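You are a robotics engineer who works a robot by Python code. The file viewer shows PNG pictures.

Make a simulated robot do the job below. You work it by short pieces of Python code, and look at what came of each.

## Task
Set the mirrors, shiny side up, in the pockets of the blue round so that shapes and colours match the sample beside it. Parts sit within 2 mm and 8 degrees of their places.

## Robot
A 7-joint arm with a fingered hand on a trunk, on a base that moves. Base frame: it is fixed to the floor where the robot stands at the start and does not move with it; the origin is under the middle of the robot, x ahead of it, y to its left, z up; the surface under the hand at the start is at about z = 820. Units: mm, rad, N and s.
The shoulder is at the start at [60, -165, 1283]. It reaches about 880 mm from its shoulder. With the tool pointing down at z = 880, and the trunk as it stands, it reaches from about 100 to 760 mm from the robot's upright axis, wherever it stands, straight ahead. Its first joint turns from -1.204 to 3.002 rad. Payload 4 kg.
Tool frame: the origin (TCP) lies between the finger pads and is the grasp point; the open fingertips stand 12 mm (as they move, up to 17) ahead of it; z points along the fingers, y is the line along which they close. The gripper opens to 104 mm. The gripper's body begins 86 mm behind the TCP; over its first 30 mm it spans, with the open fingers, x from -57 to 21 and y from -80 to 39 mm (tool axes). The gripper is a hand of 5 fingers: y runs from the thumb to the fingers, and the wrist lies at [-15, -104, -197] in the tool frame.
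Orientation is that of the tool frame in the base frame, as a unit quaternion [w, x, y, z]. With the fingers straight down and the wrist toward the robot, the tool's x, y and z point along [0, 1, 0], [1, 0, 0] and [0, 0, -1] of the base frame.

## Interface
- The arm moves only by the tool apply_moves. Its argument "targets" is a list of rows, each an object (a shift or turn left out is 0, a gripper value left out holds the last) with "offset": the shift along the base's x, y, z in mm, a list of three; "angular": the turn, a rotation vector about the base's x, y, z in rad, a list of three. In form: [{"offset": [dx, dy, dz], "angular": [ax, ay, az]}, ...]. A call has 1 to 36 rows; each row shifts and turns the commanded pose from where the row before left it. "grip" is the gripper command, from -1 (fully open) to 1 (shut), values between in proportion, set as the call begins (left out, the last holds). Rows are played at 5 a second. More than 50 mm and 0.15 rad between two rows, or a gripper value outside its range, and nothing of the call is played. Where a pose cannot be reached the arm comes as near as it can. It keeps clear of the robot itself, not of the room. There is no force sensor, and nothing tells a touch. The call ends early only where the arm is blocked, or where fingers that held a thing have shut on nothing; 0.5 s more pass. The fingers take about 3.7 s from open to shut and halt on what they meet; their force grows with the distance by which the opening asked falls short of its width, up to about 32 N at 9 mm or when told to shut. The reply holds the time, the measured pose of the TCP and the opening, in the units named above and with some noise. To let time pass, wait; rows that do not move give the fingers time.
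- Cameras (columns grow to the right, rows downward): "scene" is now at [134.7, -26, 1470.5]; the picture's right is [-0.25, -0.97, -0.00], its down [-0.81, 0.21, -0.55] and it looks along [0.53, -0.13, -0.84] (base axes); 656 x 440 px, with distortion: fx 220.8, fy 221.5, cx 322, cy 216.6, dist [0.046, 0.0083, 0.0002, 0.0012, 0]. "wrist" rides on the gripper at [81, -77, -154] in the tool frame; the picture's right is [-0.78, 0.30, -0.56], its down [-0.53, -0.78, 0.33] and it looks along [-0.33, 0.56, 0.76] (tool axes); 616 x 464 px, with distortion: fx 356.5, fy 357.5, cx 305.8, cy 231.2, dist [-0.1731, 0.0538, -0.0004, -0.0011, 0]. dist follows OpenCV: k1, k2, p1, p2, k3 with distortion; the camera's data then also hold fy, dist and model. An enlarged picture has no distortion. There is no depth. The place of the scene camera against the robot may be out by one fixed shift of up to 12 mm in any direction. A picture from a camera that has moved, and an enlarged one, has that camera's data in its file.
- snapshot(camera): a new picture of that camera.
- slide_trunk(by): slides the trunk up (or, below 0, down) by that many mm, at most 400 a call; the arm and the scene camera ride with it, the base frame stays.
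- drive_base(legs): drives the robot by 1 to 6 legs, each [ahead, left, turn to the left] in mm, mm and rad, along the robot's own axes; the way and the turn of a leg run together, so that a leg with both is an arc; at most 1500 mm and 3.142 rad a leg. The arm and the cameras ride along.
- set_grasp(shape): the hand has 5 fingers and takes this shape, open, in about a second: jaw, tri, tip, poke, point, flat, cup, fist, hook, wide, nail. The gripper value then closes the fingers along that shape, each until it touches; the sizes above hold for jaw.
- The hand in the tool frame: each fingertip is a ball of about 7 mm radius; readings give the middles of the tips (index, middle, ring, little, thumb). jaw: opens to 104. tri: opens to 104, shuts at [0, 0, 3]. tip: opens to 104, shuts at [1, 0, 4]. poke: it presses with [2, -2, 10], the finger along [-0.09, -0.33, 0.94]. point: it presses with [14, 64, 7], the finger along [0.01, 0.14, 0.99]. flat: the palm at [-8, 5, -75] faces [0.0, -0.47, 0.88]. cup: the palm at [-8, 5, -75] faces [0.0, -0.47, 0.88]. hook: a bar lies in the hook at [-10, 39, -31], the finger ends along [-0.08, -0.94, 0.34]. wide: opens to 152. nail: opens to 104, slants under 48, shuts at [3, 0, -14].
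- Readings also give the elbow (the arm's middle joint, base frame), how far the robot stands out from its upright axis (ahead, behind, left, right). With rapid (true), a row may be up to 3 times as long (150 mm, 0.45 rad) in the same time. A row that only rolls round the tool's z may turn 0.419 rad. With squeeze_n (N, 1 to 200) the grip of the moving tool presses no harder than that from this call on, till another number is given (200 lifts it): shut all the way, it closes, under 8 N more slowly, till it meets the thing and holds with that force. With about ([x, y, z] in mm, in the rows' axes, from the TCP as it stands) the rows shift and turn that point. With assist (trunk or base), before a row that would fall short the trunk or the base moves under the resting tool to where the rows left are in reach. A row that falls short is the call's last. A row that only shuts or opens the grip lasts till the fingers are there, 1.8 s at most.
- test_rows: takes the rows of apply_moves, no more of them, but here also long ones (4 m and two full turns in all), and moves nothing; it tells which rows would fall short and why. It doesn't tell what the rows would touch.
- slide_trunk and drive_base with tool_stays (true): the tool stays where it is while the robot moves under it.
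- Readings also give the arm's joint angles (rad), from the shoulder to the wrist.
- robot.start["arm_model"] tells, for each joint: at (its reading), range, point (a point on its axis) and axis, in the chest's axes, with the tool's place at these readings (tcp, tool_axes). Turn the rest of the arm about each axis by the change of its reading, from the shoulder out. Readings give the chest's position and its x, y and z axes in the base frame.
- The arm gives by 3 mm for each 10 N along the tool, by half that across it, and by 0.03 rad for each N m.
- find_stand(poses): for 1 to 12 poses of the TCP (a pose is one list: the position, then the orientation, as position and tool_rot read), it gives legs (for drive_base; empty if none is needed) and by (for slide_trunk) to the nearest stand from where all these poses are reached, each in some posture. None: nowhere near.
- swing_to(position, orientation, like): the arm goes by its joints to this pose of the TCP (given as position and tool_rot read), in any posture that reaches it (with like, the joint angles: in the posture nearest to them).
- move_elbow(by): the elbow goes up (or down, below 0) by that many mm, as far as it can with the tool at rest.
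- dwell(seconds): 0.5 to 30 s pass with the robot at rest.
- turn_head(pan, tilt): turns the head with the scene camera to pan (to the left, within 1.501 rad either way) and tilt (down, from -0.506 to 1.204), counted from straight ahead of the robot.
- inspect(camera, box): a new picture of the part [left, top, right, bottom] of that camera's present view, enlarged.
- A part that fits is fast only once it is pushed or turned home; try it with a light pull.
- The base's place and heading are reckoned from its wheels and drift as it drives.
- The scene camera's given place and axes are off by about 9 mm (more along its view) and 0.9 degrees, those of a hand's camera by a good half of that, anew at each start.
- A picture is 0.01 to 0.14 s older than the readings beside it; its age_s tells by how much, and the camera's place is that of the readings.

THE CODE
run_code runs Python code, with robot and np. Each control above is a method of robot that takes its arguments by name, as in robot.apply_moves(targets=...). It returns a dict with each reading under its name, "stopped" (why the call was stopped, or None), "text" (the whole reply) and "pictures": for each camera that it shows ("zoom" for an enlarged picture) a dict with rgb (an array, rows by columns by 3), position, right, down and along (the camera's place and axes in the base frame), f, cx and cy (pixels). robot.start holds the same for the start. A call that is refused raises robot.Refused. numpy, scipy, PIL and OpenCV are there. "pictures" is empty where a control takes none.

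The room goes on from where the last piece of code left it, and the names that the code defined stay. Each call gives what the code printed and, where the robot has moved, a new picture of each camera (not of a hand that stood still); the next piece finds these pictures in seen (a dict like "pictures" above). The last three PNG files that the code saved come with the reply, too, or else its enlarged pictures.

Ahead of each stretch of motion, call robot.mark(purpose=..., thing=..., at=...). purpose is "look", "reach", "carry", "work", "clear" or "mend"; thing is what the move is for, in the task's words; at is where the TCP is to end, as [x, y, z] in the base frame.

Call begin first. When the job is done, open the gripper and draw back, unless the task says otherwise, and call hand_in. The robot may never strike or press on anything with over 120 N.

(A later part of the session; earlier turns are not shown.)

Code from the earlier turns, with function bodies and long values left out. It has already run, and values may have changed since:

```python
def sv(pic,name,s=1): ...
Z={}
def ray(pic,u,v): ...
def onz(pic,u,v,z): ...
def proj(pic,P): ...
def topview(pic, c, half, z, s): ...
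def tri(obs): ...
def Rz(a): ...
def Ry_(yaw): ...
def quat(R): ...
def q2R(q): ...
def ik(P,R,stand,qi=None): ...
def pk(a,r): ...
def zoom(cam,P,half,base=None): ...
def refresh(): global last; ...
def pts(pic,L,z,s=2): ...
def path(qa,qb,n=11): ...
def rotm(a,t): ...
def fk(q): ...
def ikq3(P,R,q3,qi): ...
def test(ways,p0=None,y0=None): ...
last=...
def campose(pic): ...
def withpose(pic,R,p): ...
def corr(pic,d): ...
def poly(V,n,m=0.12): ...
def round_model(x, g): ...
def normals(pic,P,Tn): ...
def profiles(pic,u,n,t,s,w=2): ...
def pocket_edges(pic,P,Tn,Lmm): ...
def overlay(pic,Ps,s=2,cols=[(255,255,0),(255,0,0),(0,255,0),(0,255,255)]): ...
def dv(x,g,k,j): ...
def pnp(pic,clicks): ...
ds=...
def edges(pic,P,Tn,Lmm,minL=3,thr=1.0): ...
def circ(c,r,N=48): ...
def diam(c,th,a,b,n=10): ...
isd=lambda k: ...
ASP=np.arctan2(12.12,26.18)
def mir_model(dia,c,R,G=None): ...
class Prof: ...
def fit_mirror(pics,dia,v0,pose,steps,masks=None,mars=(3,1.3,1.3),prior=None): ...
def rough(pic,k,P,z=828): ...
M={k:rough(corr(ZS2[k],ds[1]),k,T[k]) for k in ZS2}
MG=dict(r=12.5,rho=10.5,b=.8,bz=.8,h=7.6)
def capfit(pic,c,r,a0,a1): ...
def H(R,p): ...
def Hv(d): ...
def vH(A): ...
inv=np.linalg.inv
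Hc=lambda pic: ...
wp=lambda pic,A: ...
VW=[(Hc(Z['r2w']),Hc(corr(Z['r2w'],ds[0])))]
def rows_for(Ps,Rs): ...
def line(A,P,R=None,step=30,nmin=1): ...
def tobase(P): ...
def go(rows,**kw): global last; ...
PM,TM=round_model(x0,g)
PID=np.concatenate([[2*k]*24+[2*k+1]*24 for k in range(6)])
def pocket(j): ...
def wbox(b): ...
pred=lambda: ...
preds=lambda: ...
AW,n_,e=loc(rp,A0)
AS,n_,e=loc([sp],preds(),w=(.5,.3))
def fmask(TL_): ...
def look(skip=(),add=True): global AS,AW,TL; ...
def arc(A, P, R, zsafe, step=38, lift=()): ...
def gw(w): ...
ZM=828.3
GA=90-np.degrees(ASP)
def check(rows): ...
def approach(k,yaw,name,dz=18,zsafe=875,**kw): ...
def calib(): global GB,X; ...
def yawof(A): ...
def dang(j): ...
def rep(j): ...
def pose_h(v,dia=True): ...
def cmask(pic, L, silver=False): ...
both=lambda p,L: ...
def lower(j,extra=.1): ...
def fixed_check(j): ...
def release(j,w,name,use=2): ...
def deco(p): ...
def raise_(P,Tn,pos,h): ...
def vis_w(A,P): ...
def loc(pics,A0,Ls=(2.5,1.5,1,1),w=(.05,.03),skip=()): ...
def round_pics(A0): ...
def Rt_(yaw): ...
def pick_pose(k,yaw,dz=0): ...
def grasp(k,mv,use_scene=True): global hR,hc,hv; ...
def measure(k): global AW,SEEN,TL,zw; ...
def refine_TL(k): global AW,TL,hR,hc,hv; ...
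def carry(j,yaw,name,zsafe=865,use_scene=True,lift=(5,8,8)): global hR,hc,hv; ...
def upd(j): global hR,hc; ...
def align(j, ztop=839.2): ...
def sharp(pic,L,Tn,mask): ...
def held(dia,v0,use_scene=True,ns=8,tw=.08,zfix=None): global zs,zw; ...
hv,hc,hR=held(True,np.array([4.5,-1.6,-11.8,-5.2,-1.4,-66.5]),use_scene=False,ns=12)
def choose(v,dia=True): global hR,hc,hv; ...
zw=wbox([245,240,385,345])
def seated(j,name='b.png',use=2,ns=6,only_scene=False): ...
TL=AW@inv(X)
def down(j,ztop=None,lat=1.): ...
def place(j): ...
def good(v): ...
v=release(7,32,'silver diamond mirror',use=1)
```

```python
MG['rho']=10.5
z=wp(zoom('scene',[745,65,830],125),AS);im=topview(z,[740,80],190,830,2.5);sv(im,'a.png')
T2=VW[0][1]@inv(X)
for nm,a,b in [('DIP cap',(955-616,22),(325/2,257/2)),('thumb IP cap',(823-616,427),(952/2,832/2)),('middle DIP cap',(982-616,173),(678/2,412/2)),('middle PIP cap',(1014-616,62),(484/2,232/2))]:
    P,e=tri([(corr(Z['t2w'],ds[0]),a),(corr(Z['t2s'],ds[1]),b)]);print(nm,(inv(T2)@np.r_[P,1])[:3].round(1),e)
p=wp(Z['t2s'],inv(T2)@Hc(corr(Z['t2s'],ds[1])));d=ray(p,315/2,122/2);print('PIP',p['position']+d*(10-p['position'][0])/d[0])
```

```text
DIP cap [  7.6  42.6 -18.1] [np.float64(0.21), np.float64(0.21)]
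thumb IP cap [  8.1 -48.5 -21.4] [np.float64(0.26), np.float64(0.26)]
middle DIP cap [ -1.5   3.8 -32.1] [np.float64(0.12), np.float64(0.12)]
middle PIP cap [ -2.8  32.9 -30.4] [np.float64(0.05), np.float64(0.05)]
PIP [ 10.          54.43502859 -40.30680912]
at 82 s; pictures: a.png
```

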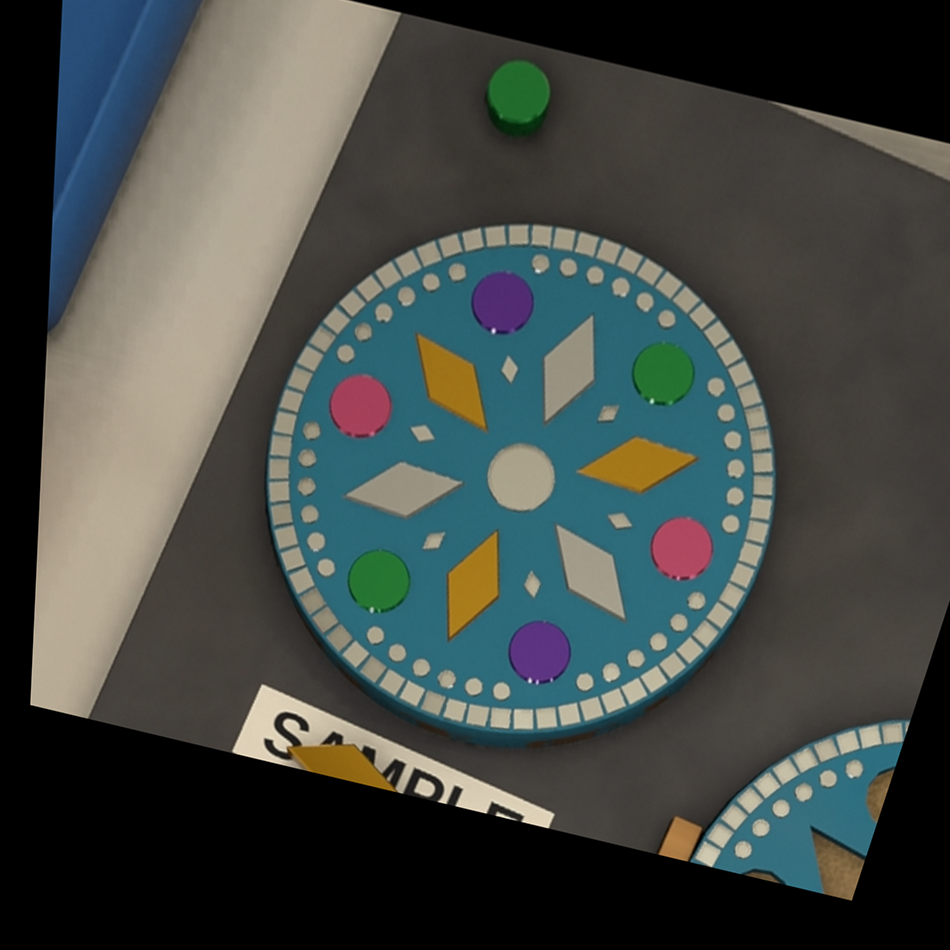

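```python
def good(v): return abs(v[2]-834.2)<1 and np.hypot(v[3],v[4])<2.5 and np.hypot(v[0],v[1])<1.4
TILT=np.zeros(2);r=approach('gold1',M['gold1'][3]-GA+6.5,'gold diamond mirror',dz=16,grip=gw(26));mv=measure('gold1')
```

```text
t 86.2 stopped None [632.7, 135.7, 845.9] w 25.2 [2.5, 19.9, -12.6] [3.3, -21.0, -15.1] q [0.084, 0.202, -0.71, 2.004, -0.168, -1.398, 0.621] el [307.4, -107.0, 948.9]
scene 498 0.18 [ 1.71  0.47 -0.77  0.53 -2.67  0.03]
gold1 was [623.68 132.76 828.2   66.95] now [624.32 132.34 827.79  67.08] -2.57 pinch [623.93 132.22 844.  ] yaw 8.12
at 86 s; pictures: scene, wrist, c.png
```

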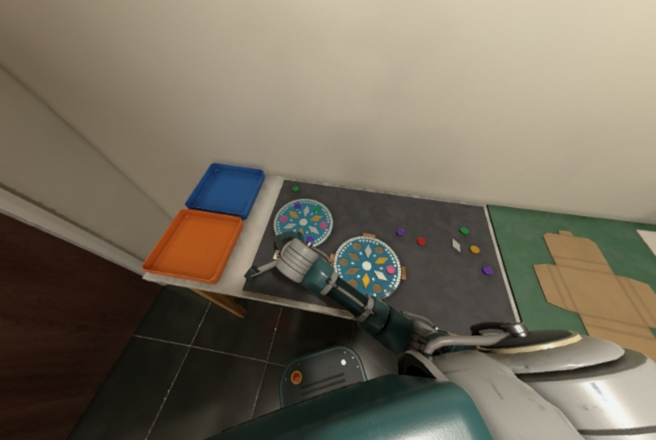

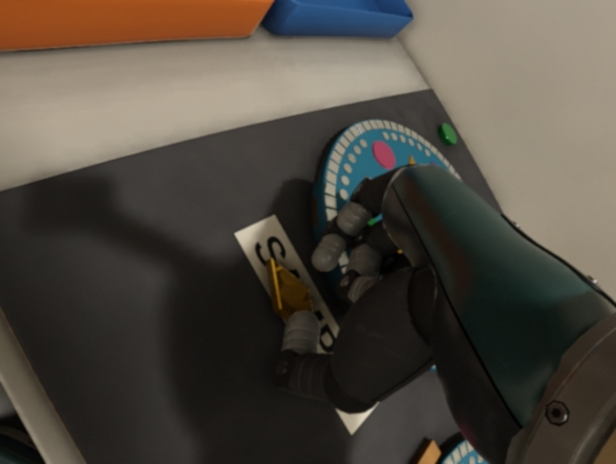

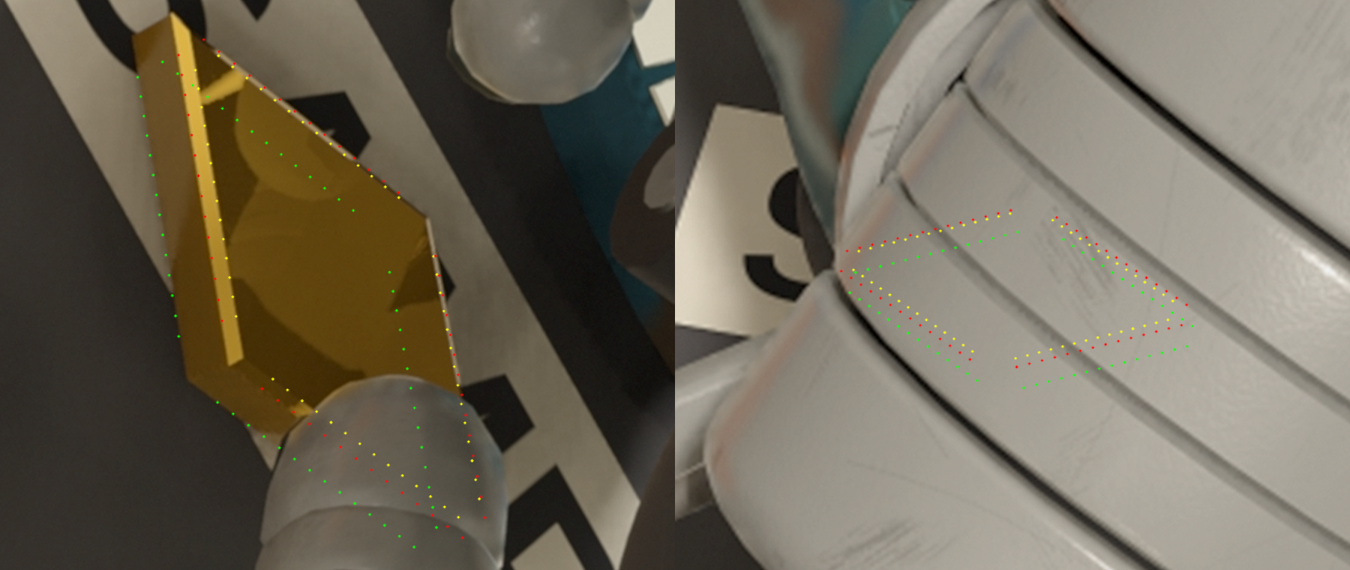

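```python
mv[:3]=[624.0,133.2,827.7]
grasp('gold1',mv,use_scene=False)
```

```text
t 87.3 stopped None [632.4, 137.4, 830.6] w 25.6 [2.5, 19.9, -12.6] [3.3, -21.0, -15.1] q [0.072, 0.202, -0.717, 1.965, -0.182, -1.351, 0.635] el [303.5, -105.6, 950.8]
t 88.4 stopped None [632.2, 137.3, 830.9] w 17.0 [3.4, 14.1, -14.3] [1.1, -16.8, -14.9] q [0.072, 0.202, -0.716, 1.965, -0.18, -1.353, 0.634] el [303.5, -105.6, 950.8]
scene 532 0.17 [ 2.01  0.32 -0.79  0.34 -3.04  0.21]
held [  1.03  -0.21 -12.15  -1.32  -0.5   61.08] -2.681 3.22 world [623.33 132.14 828.32]
normal [-0.029  0.008  1.   ] angle 69.32
at 88 s; pictures: scene, wrist, a.png
```

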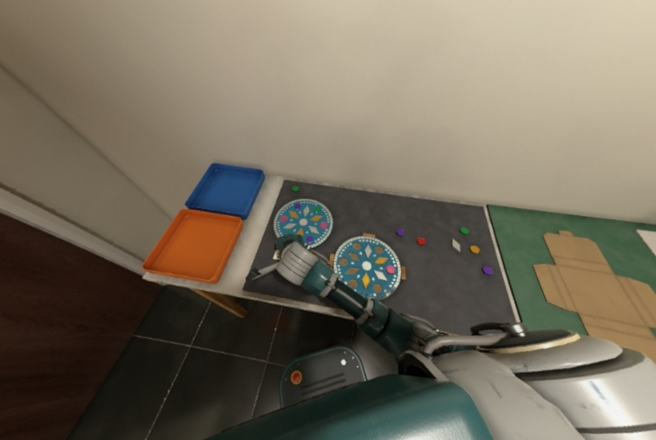

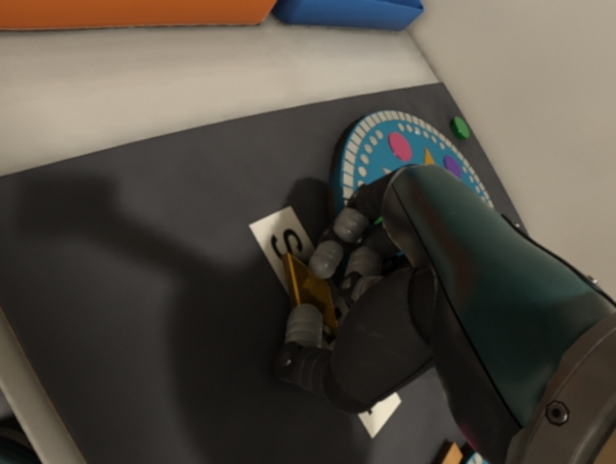

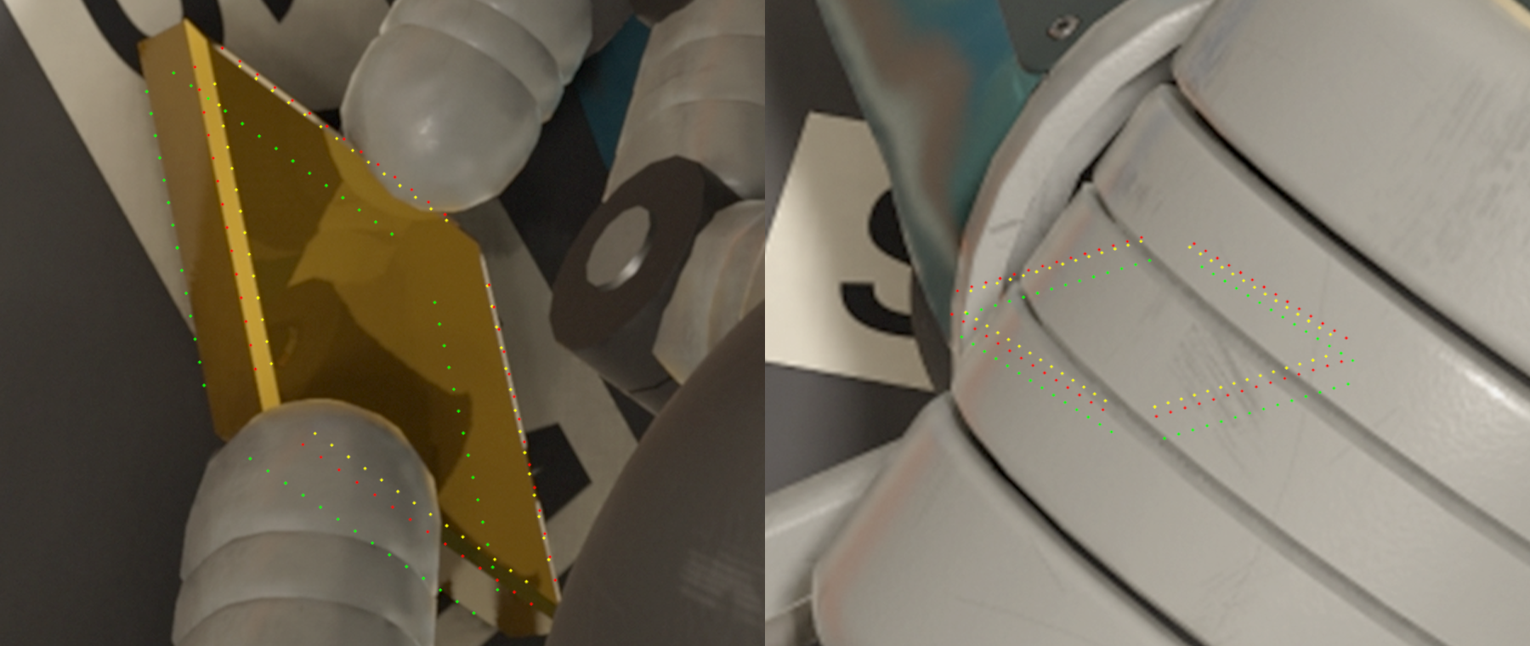

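```python
TILT=np.array([-2,-1.]);hv[1]-=.5;hv[5]+=1
carry(1,-29,'gold diamond mirror',use_scene=False,zsafe=870)
```

```text
t 91.3 stopped None [583.8, -62.7, 844.4] w 15.6 [2.4, 16.2, -12.5] [1.1, -16.8, -14.9] q [-0.232, 0.417, -0.312, 2.232, -0.168, -1.478, 0.942] el [212.3, -179.0, 972.7]
wrist 180 0.6 [ 0.51 -0.91  0.56  2.33  0.2  -0.77]
scene 245 0.35 [ 1.06  0.11 -0.42 -0.16 -1.5  -0.26]
held [  1.1   -0.05 -11.02  -2.48  -2.96  62.94] -2.845 3.23 world [580.24 -69.27 839.41]
normal [0.007 0.028 1.   ] angle 36.80
to pocket [-1.2  -0.09 -9.41] turn -0.80
at 91 s; pictures: scene, wrist, a.png
```

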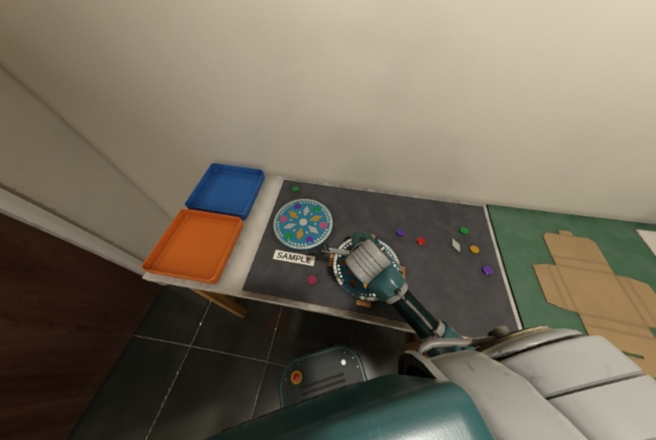

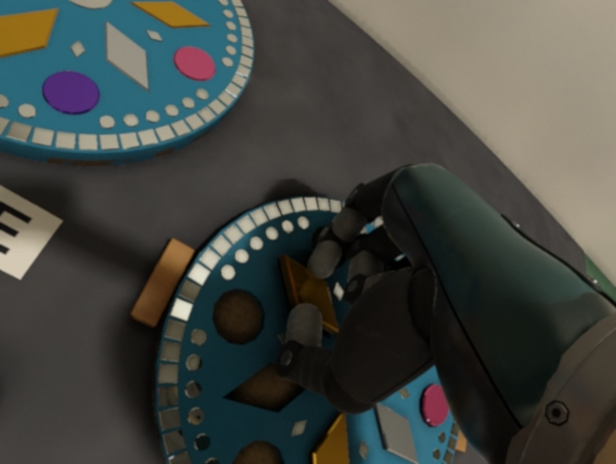

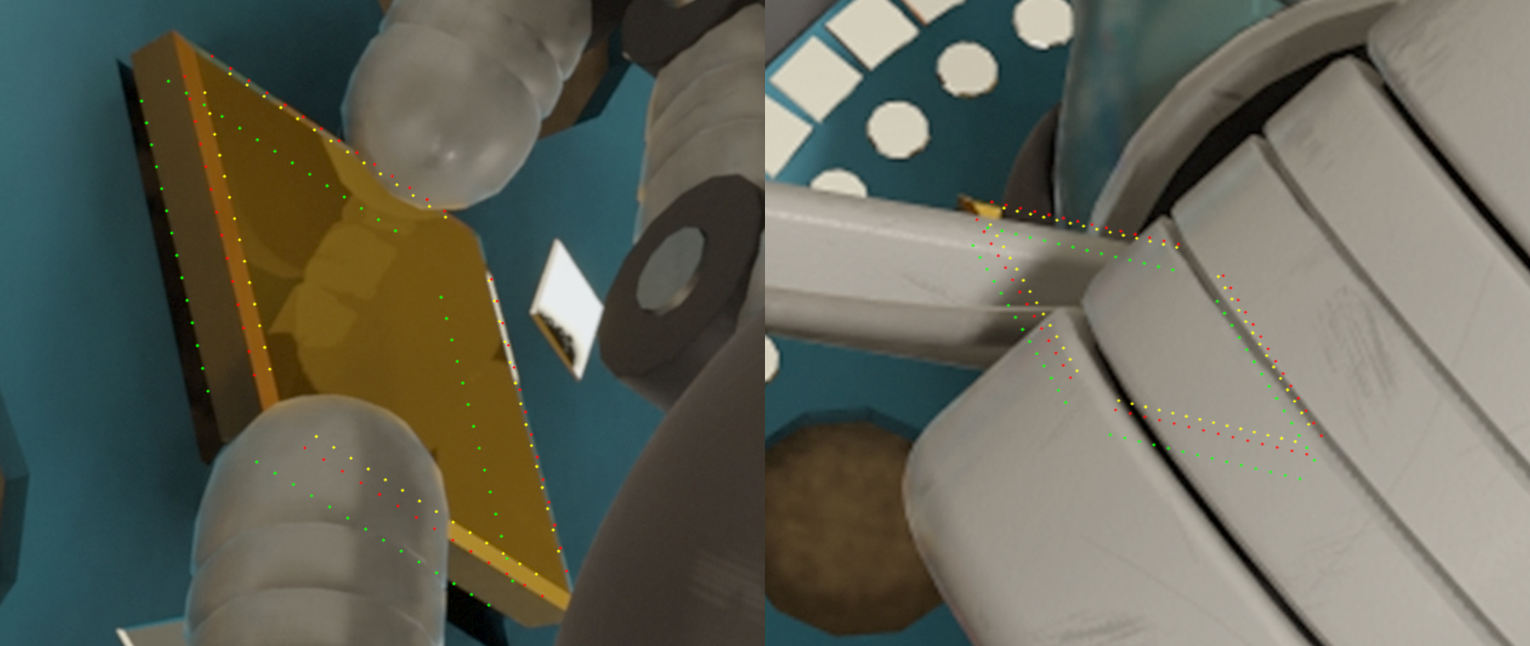

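```python
down(1);m=upd(1);fixed_check(1)
```

```text
move [-1.14  0.13 -3.41]
t 92.2 stopped None [582.7, -62.5, 841.8] w 15.3 [2.4, 16.2, -12.5] [2.6, -17.0, -14.5] q [-0.236, 0.412, -0.314, 2.227, -0.178, -1.475, 0.951] el [212.0, -178.1, 975.5]
wrist 172 0.57 [ 0.86 -2.14 -1.5   4.18 -1.12 -1.14]
scene 247 0.37 [ 0.55  0.13 -0.18 -0.24 -1.01 -0.55]
off [0.24 0.16] turn -0.29 worst 0.24 top z 837.06
underside off by [0.25 0.19 1.06] top z 837.06 angle 36.29
at 92 s; pictures: scene, wrist, a.png
```

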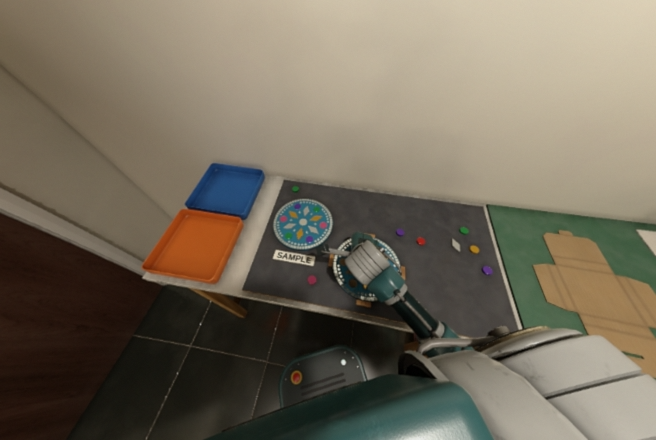

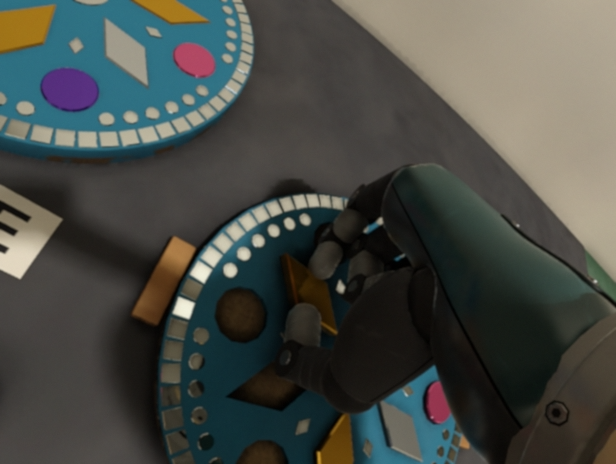

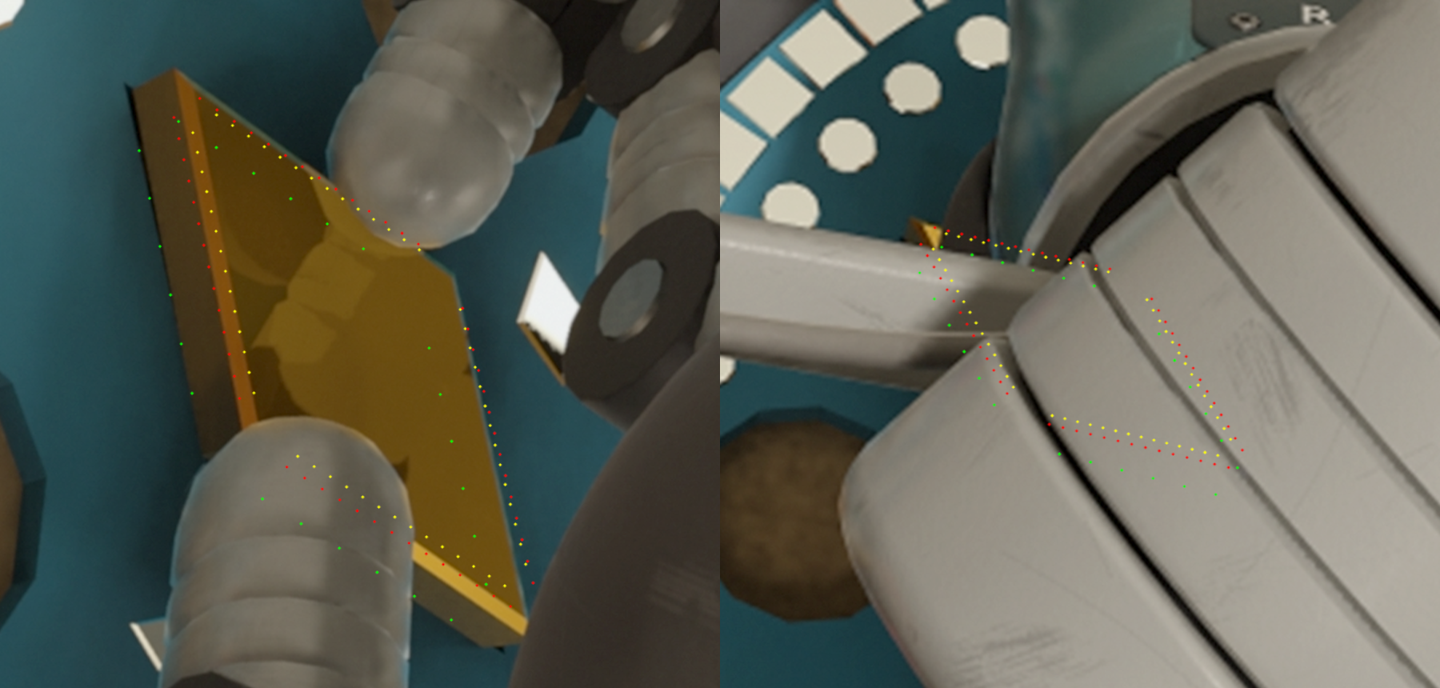

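```python
hv,hc,hR=held(True,hv,use_scene=False);m=upd(1)
def corners(j):
    R=Rz(np.radians(6+30*j))
    for c in [(25,0),(0,11.57),(-25,0),(0,-11.57)]:
        q=R.T@(hc+hR@np.r_[c,-8]-pocket(j));print('bottom corner',q.round(2),'outside by %.2f'%(abs(q[0])*np.sin(ASP)+abs(q[1])*np.cos(ASP)-11.0))
corners(1)
sv((overlay(wp(zw,AW),list(mir_model(True,hc,hR)[0])+[PM[PID==1]],3)[150:1350,300:1400]/255.)**.6*255,'a.png')
```

```text
held [  1.29  -0.52 -11.36  -3.23  -2.01  60.66] -3.086 3.27 world [579.   -68.63 837.42]
held [  0.9    0.5  -10.35  -8.51  -0.15  65.13] -1.841 3.03 world [579.71 -69.4  836.36]
normal [-0.012  0.019  1.   ] angle 34.00
wrist 171 0.59 [ 0.86 -2.14 -1.5   4.46 -0.84 -1.18]
scene 246 0.38 [ 0.86  0.09 -0.23 -0.26 -1.44 -0.44]
off [0.05 0.59] turn 2.00 worst 1.34 top z 837.42
bottom corner [25.37 -0.44 -0.6 ] outside by 0.06
bottom corner [ 0.79 11.99 -0.84] outside by 0.21
bottom corner [-24.6    1.3   -0.56] outside by 0.51
bottom corner [ -0.02 -11.13  -0.32] outside by -0.89
at 92 s; pictures: a.png
```

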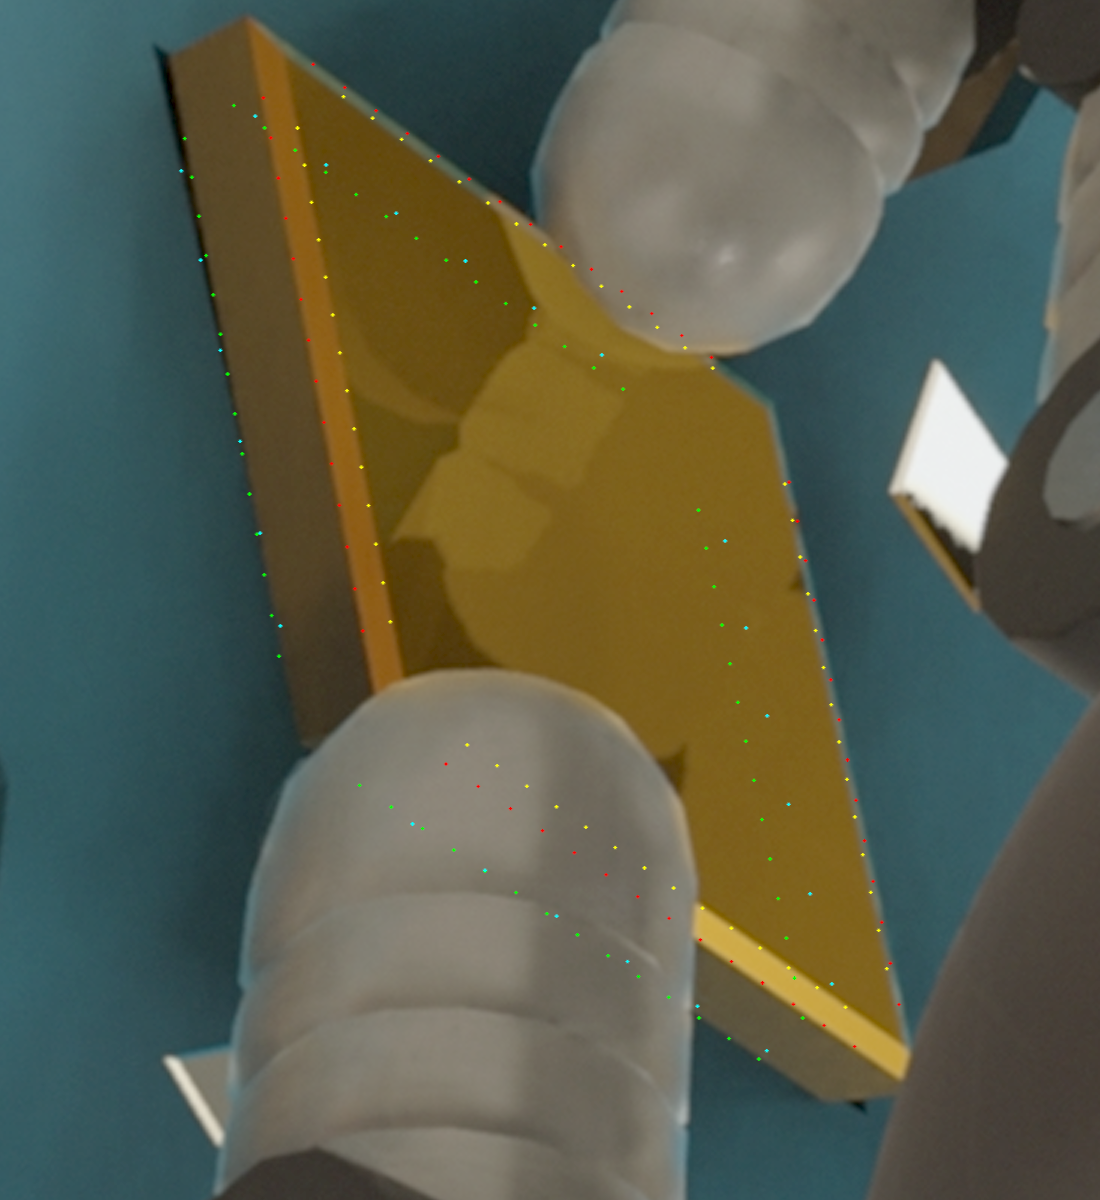

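```python
v=release(1,32,'gold diamond mirror',use=1)
for py,qy in [(59.7,-19),(109.4,31),(-70.6,31)]:
    print(py,test([((583,-62,870),-27),((546,-392,860),py),((546,-392,830),py),((546,-392,860),py),((540,-43,860),qy),((540,-43,838),qy)]))
```

```text
t 93.7 stopped None [582.6, -62.3, 841.3] w 31.7 [2.4, 23.4, -14.1] [1.6, -24.5, -14.8] q [-0.236, 0.41, -0.314, 2.227, -0.178, -1.475, 0.951] el [212.0, -178.1, 975.5]
wrist 182 0.59 [ 0.85 -2.18 -1.59  3.19 -0.88 -1.47]
scene 250 0.37 [ 1.23 -0.04 -0.41 -0.33 -1.77 -0.19]
seated 1 [ -0.13   0.1  834.34   0.07   0.27   0.67   4.74] -2.871
59.7 every row is in reach
109.4 every row is in reach
-70.6 every row is in reach
at 94 s; pictures: scene, wrist, b.png
```

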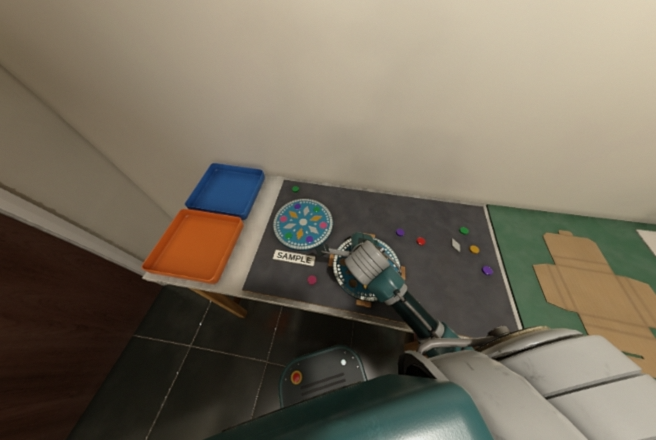

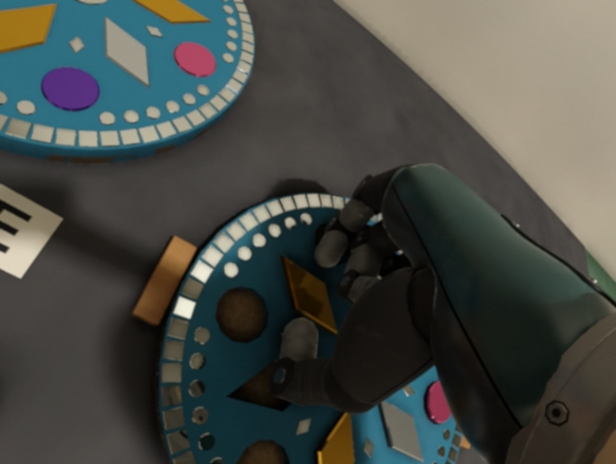

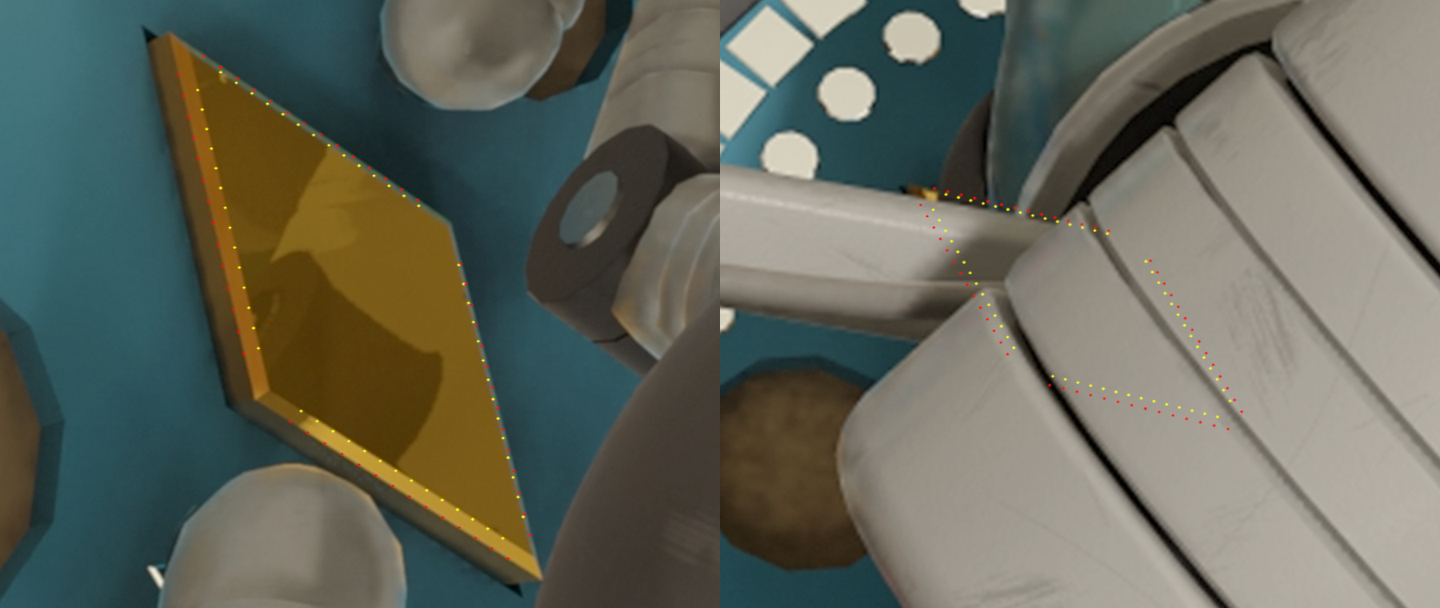

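```python
v_,e=calib();TL=AW@inv(X);TILT=np.zeros(2)
r=approach('silv3',M['silv3'][3]-GA,'silver diamond mirror');mv=measure('silv3')
```

```text
t 97.3 stopped None [540.5, -390.8, 848.8] w 32.3 [2.4, 23.4, -14.1] [1.6, -24.5, -14.8] q [-0.367, 0.545, 0.431, 1.937, 0.066, -1.436, 1.091] el [179.7, -234.6, 1009.0]
scene 517 0.18 [ 1.01 -0.69  0.15 -1.14 -1.55 -0.33]
silv3 was [ 543.49 -396.02  828.2    -5.42] now [ 543.15 -398.27  828.02   -5.03] -3.34 pinch [ 543.52 -397.74  846.78] yaw -70.94
at 97 s; pictures: scene, wrist, c.png
```

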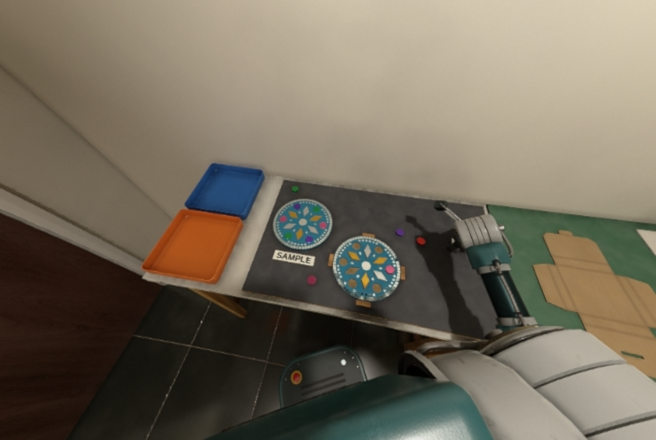

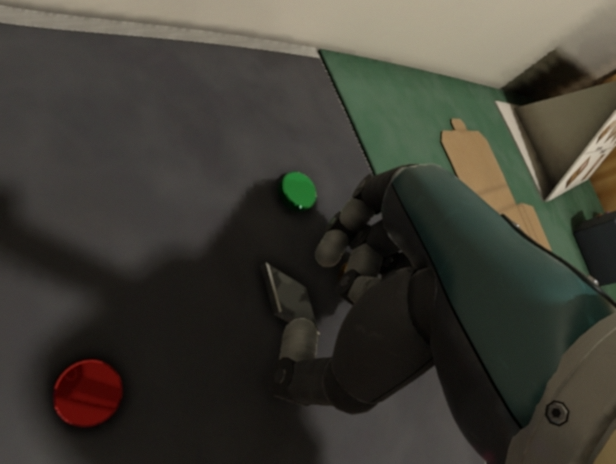

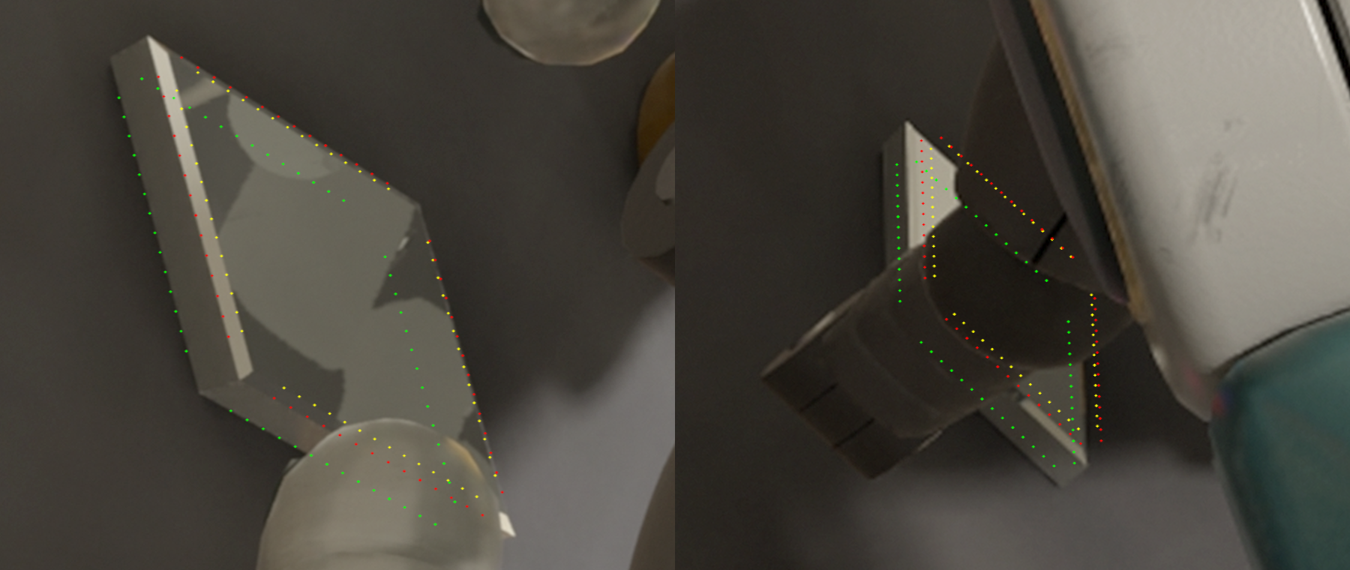

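```python
def carry(j,yaw,name,zsafe=868,use_scene=True,lift=(5,8,8)):
    global hv,hc,hR
    if j%2: y=6+30*j-hv[5];yaw=y+180*np.round((yaw-y)/180)
    R=Rt_(yaw);tg=pocket(j)+[0,0,13.5]-R@hv[:3]
    rows=arc(TL,tg,R,zsafe,lift=lift);check(rows+[{'offset':[0,0,-8]}])
    robot.mark(purpose='carry',thing=name,at=tobase(tg-[0,0,7]));go(rows)
    look(skip=[j]);hv,hc,hR=held(j%2==1,hv,use_scene=use_scene);rep(j)
def gripok(): return last['width']>12 and abs(hv[0]-2.8)<2.6 and abs(hv[1]+.6)<1.5 and -14.5<hv[2]<-10.5 and np.abs(hv[3:5]-TILT).max()<4
mv[2]=827.8
grasp('silv3',mv,use_scene=False);import shutil;shutil.copy('a.png','b.png')
if gripok():
    TL[:3,3]+=(np.r_[M['silv3'][:2],ZM]-hc)*[.8,.8,.8];TILT=np.array([-2,-2.]);hv[1]-=.5
    carry(3,31,'silver diamond mirror')
```

```text
t 98.4 stopped None [539.2, -389.6, 829.1] w 32.3 [2.4, 23.4, -14.1] [1.6, -24.5, -14.8] q [-0.365, 0.524, 0.41, 1.892, 0.04, -1.386, 1.101] el [180.0, -223.2, 1003.9]
t 99.9 stopped None [540.9, -389.8, 830.5] w 15.7 [2.9, 14.9, -12.5] [3.5, -16.9, -15.6] q [-0.365, 0.525, 0.412, 1.894, 0.042, -1.386, 1.1] el [180.4, -223.0, 1004.4]
scene 521 0.18 [ 1.6   0.54 -0.68  0.56 -2.37 -0.07]
held [  3.32  -0.98 -13.33  -0.43  -0.5   64.56] -3.42 3.26 world [ 543.49 -397.31  827.69]
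normal [0.005 0.009 1.   ] angle -6.25
t 105.0 stopped None [544.5, -43.1, 845.4] w 14.5 [3.4, 14.0, -13.0] [1.9, -17.6, -13.3] q [-0.314, 0.853, -0.302, 2.264, 0.552, -0.969, 0.188] el [213.7, -301.3, 1058.3]
wrist 183 0.57 [-0.12 -0.02  0.22  5.11  1.12 -0.08]
scene 236 0.3 [ 1.11 -0.05 -0.39 -0.36 -1.62 -0.4 ]
held [  3.42  -1.85 -12.46  -4.74  -5.24  66.07] -2.482 3.79 world [536.61 -49.46 842.43]
held [  3.46  -1.32 -11.89  -0.67  -8.41  62.97] -2.432 3.71 world [537.01 -49.14 841.85]
normal [-0.072  0.027  0.997] angle 97.29
to pocket [ -0.53  -0.78 -12.43] turn -1.29
at 105 s; pictures: scene, wrist, b.png, a.png
```

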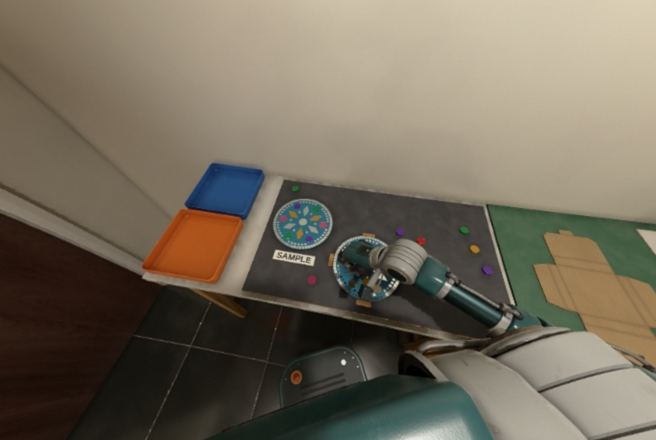

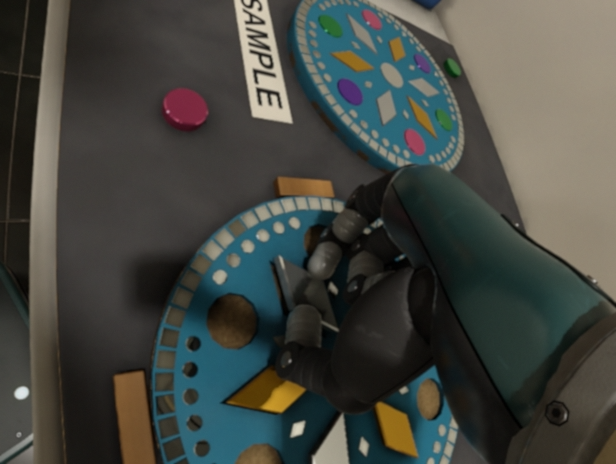

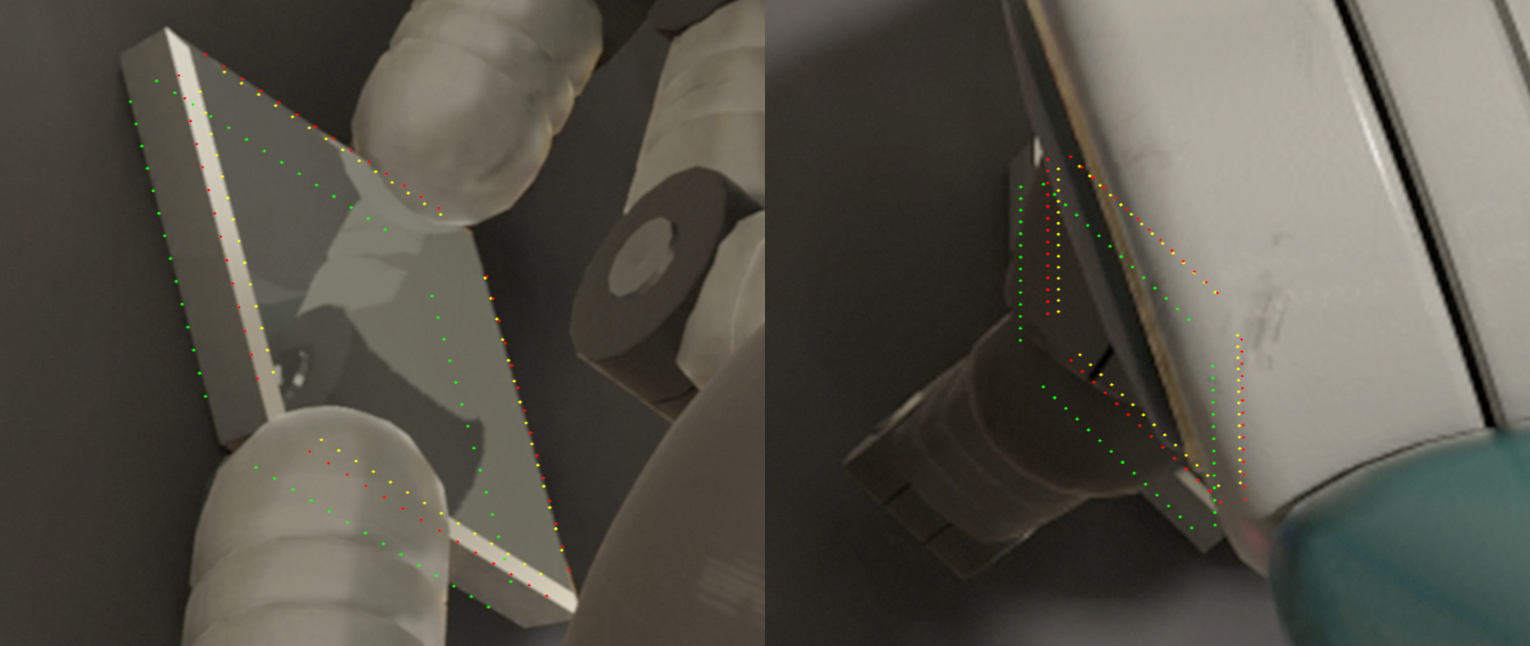

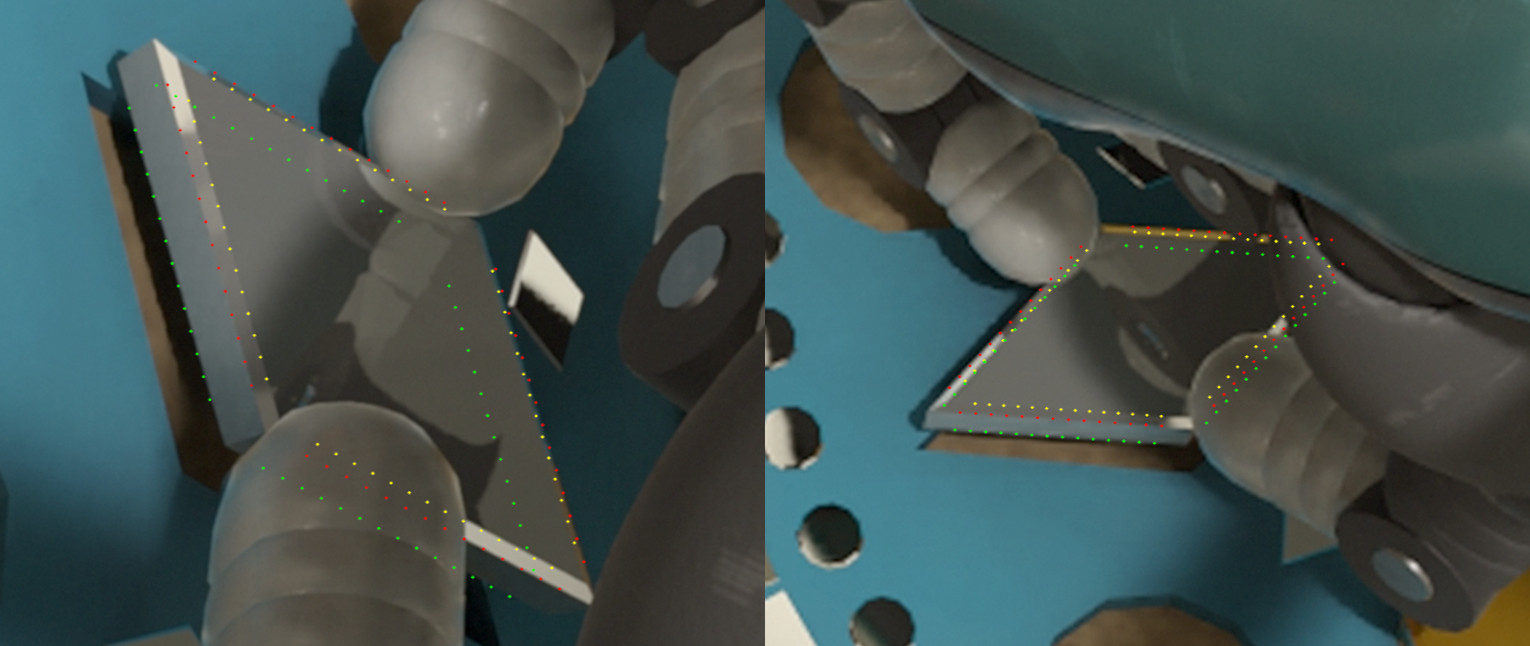

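```python
m=place(3)
```

```text
align: level 2.3 deg, move [-0.89 -0.82 -3.23]
t 105.7 stopped None [540.3, -44.3, 843.3] w 14.5 [3.4, 14.0, -13.0] [1.9, -17.6, -13.3] q [-0.328, 0.86, -0.284, 2.246, 0.602, -0.941, 0.195] el [210.2, -303.2, 1061.3]
wrist 178 0.52 [ 0.51 -0.57 -0.65  4.51  0.42 -0.74]
scene 272 0.26 [ 0.62  0.37 -0.45  0.05 -1.13 -1.07]
off [-0.68 -0.48] turn -0.04 worst 0.85 top z 839.54
move [ 0.69  0.47 -2.64]
t 106.6 stopped None [542.7, -45.1, 838.7] w 14.5 [3.4, 14.0, -13.0] [1.9, -17.6, -13.3] q [-0.323, 0.855, -0.291, 2.238, 0.599, -0.939, 0.194] el [212.4, -307.2, 1057.1]
wrist 170 0.53 [-0.72  0.5  -0.09  2.16 -0.73 -0.79]
scene 269 0.28 [ 0.52  0.31 -0.34  0.01 -1.01 -1.03]
off [0.27 0.05] turn -0.02 worst 0.27 top z 837.21
underside off by [0.22 0.04 1.22] top z 837.21 angle 96.02
at 107 s; pictures: scene, wrist, a.png
```

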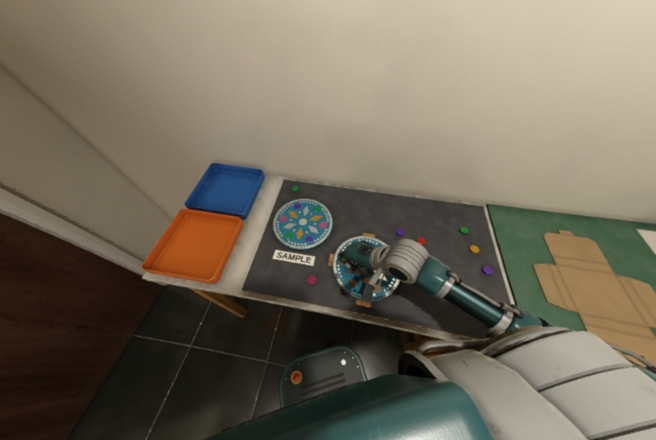

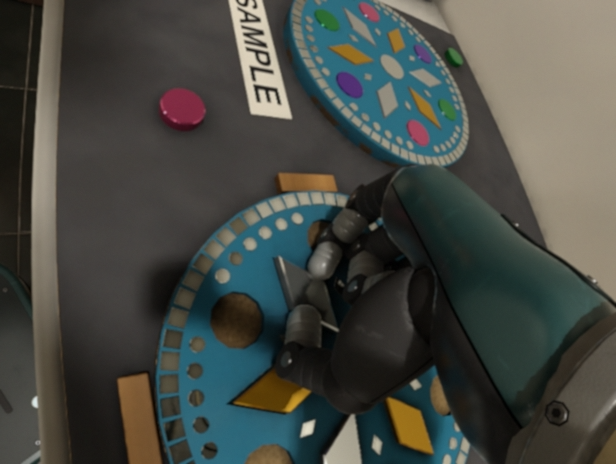

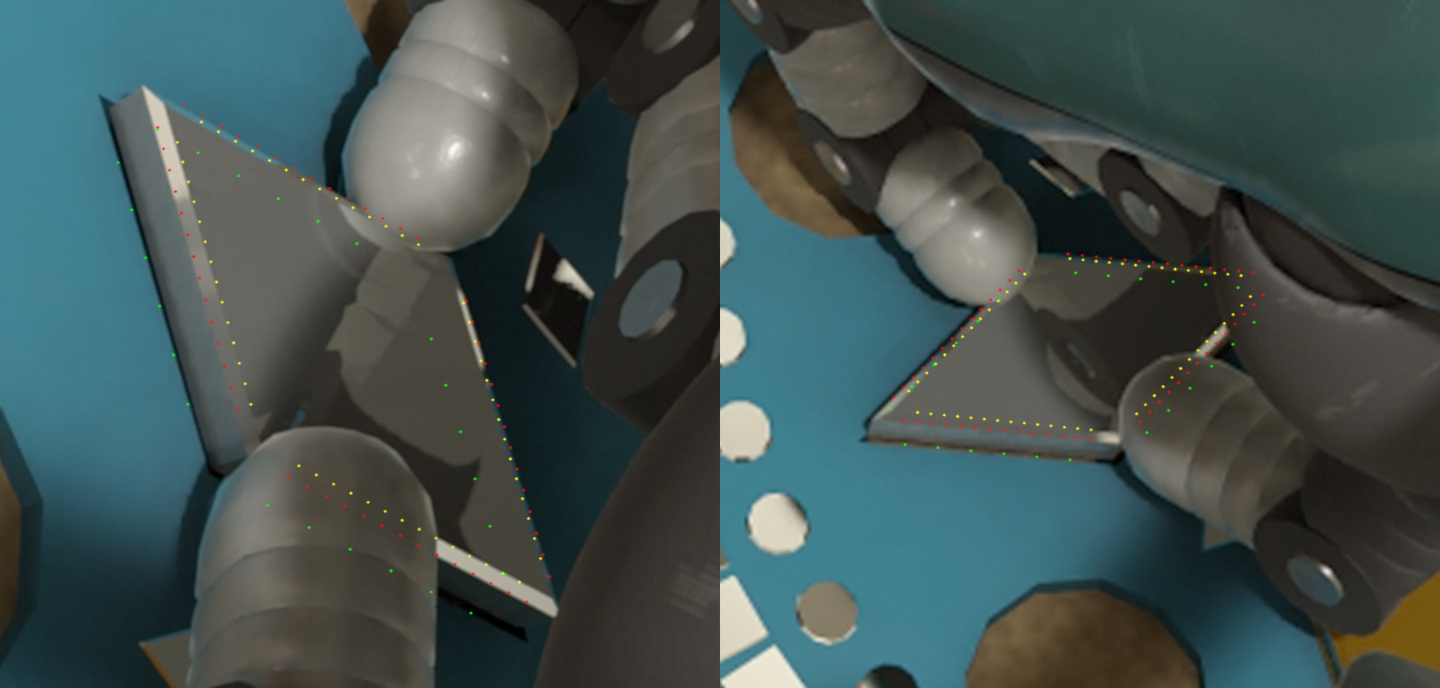

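```python
TILT=hv[3:5].copy();hv,hc,hR=held(True,hv);m=upd(3);corners(3)
```

```text
held [  3.8   -2.13 -12.69  -5.64  -5.53  66.68] -2.066 3.73 world [535.59 -50.08 837.49]
held [  3.34  -1.28 -11.23  -4.04 -10.11  63.8 ] -2.083 3.38 world [536.45 -49.98 835.96]
normal [-0.066 -0.014  0.998] angle 96.61
wrist 168 0.53 [-0.73  0.51 -0.08  2.26 -0.71 -0.84]
scene 272 0.28 [ 0.49  0.28 -0.36 -0.01 -0.98 -0.98]
off [-0.03  0.26] turn -0.61 worst 0.35 top z 837.48
bottom corner [25.27  0.2  -0.35] outside by -0.20
bottom corner [ 0.15 11.48 -1.28] outside by -0.52
bottom corner [-24.73  -0.33  -0.67] outside by -0.31
bottom corner [  0.39 -11.61   0.27] outside by -0.30
at 107 s; pictures: a.png
```

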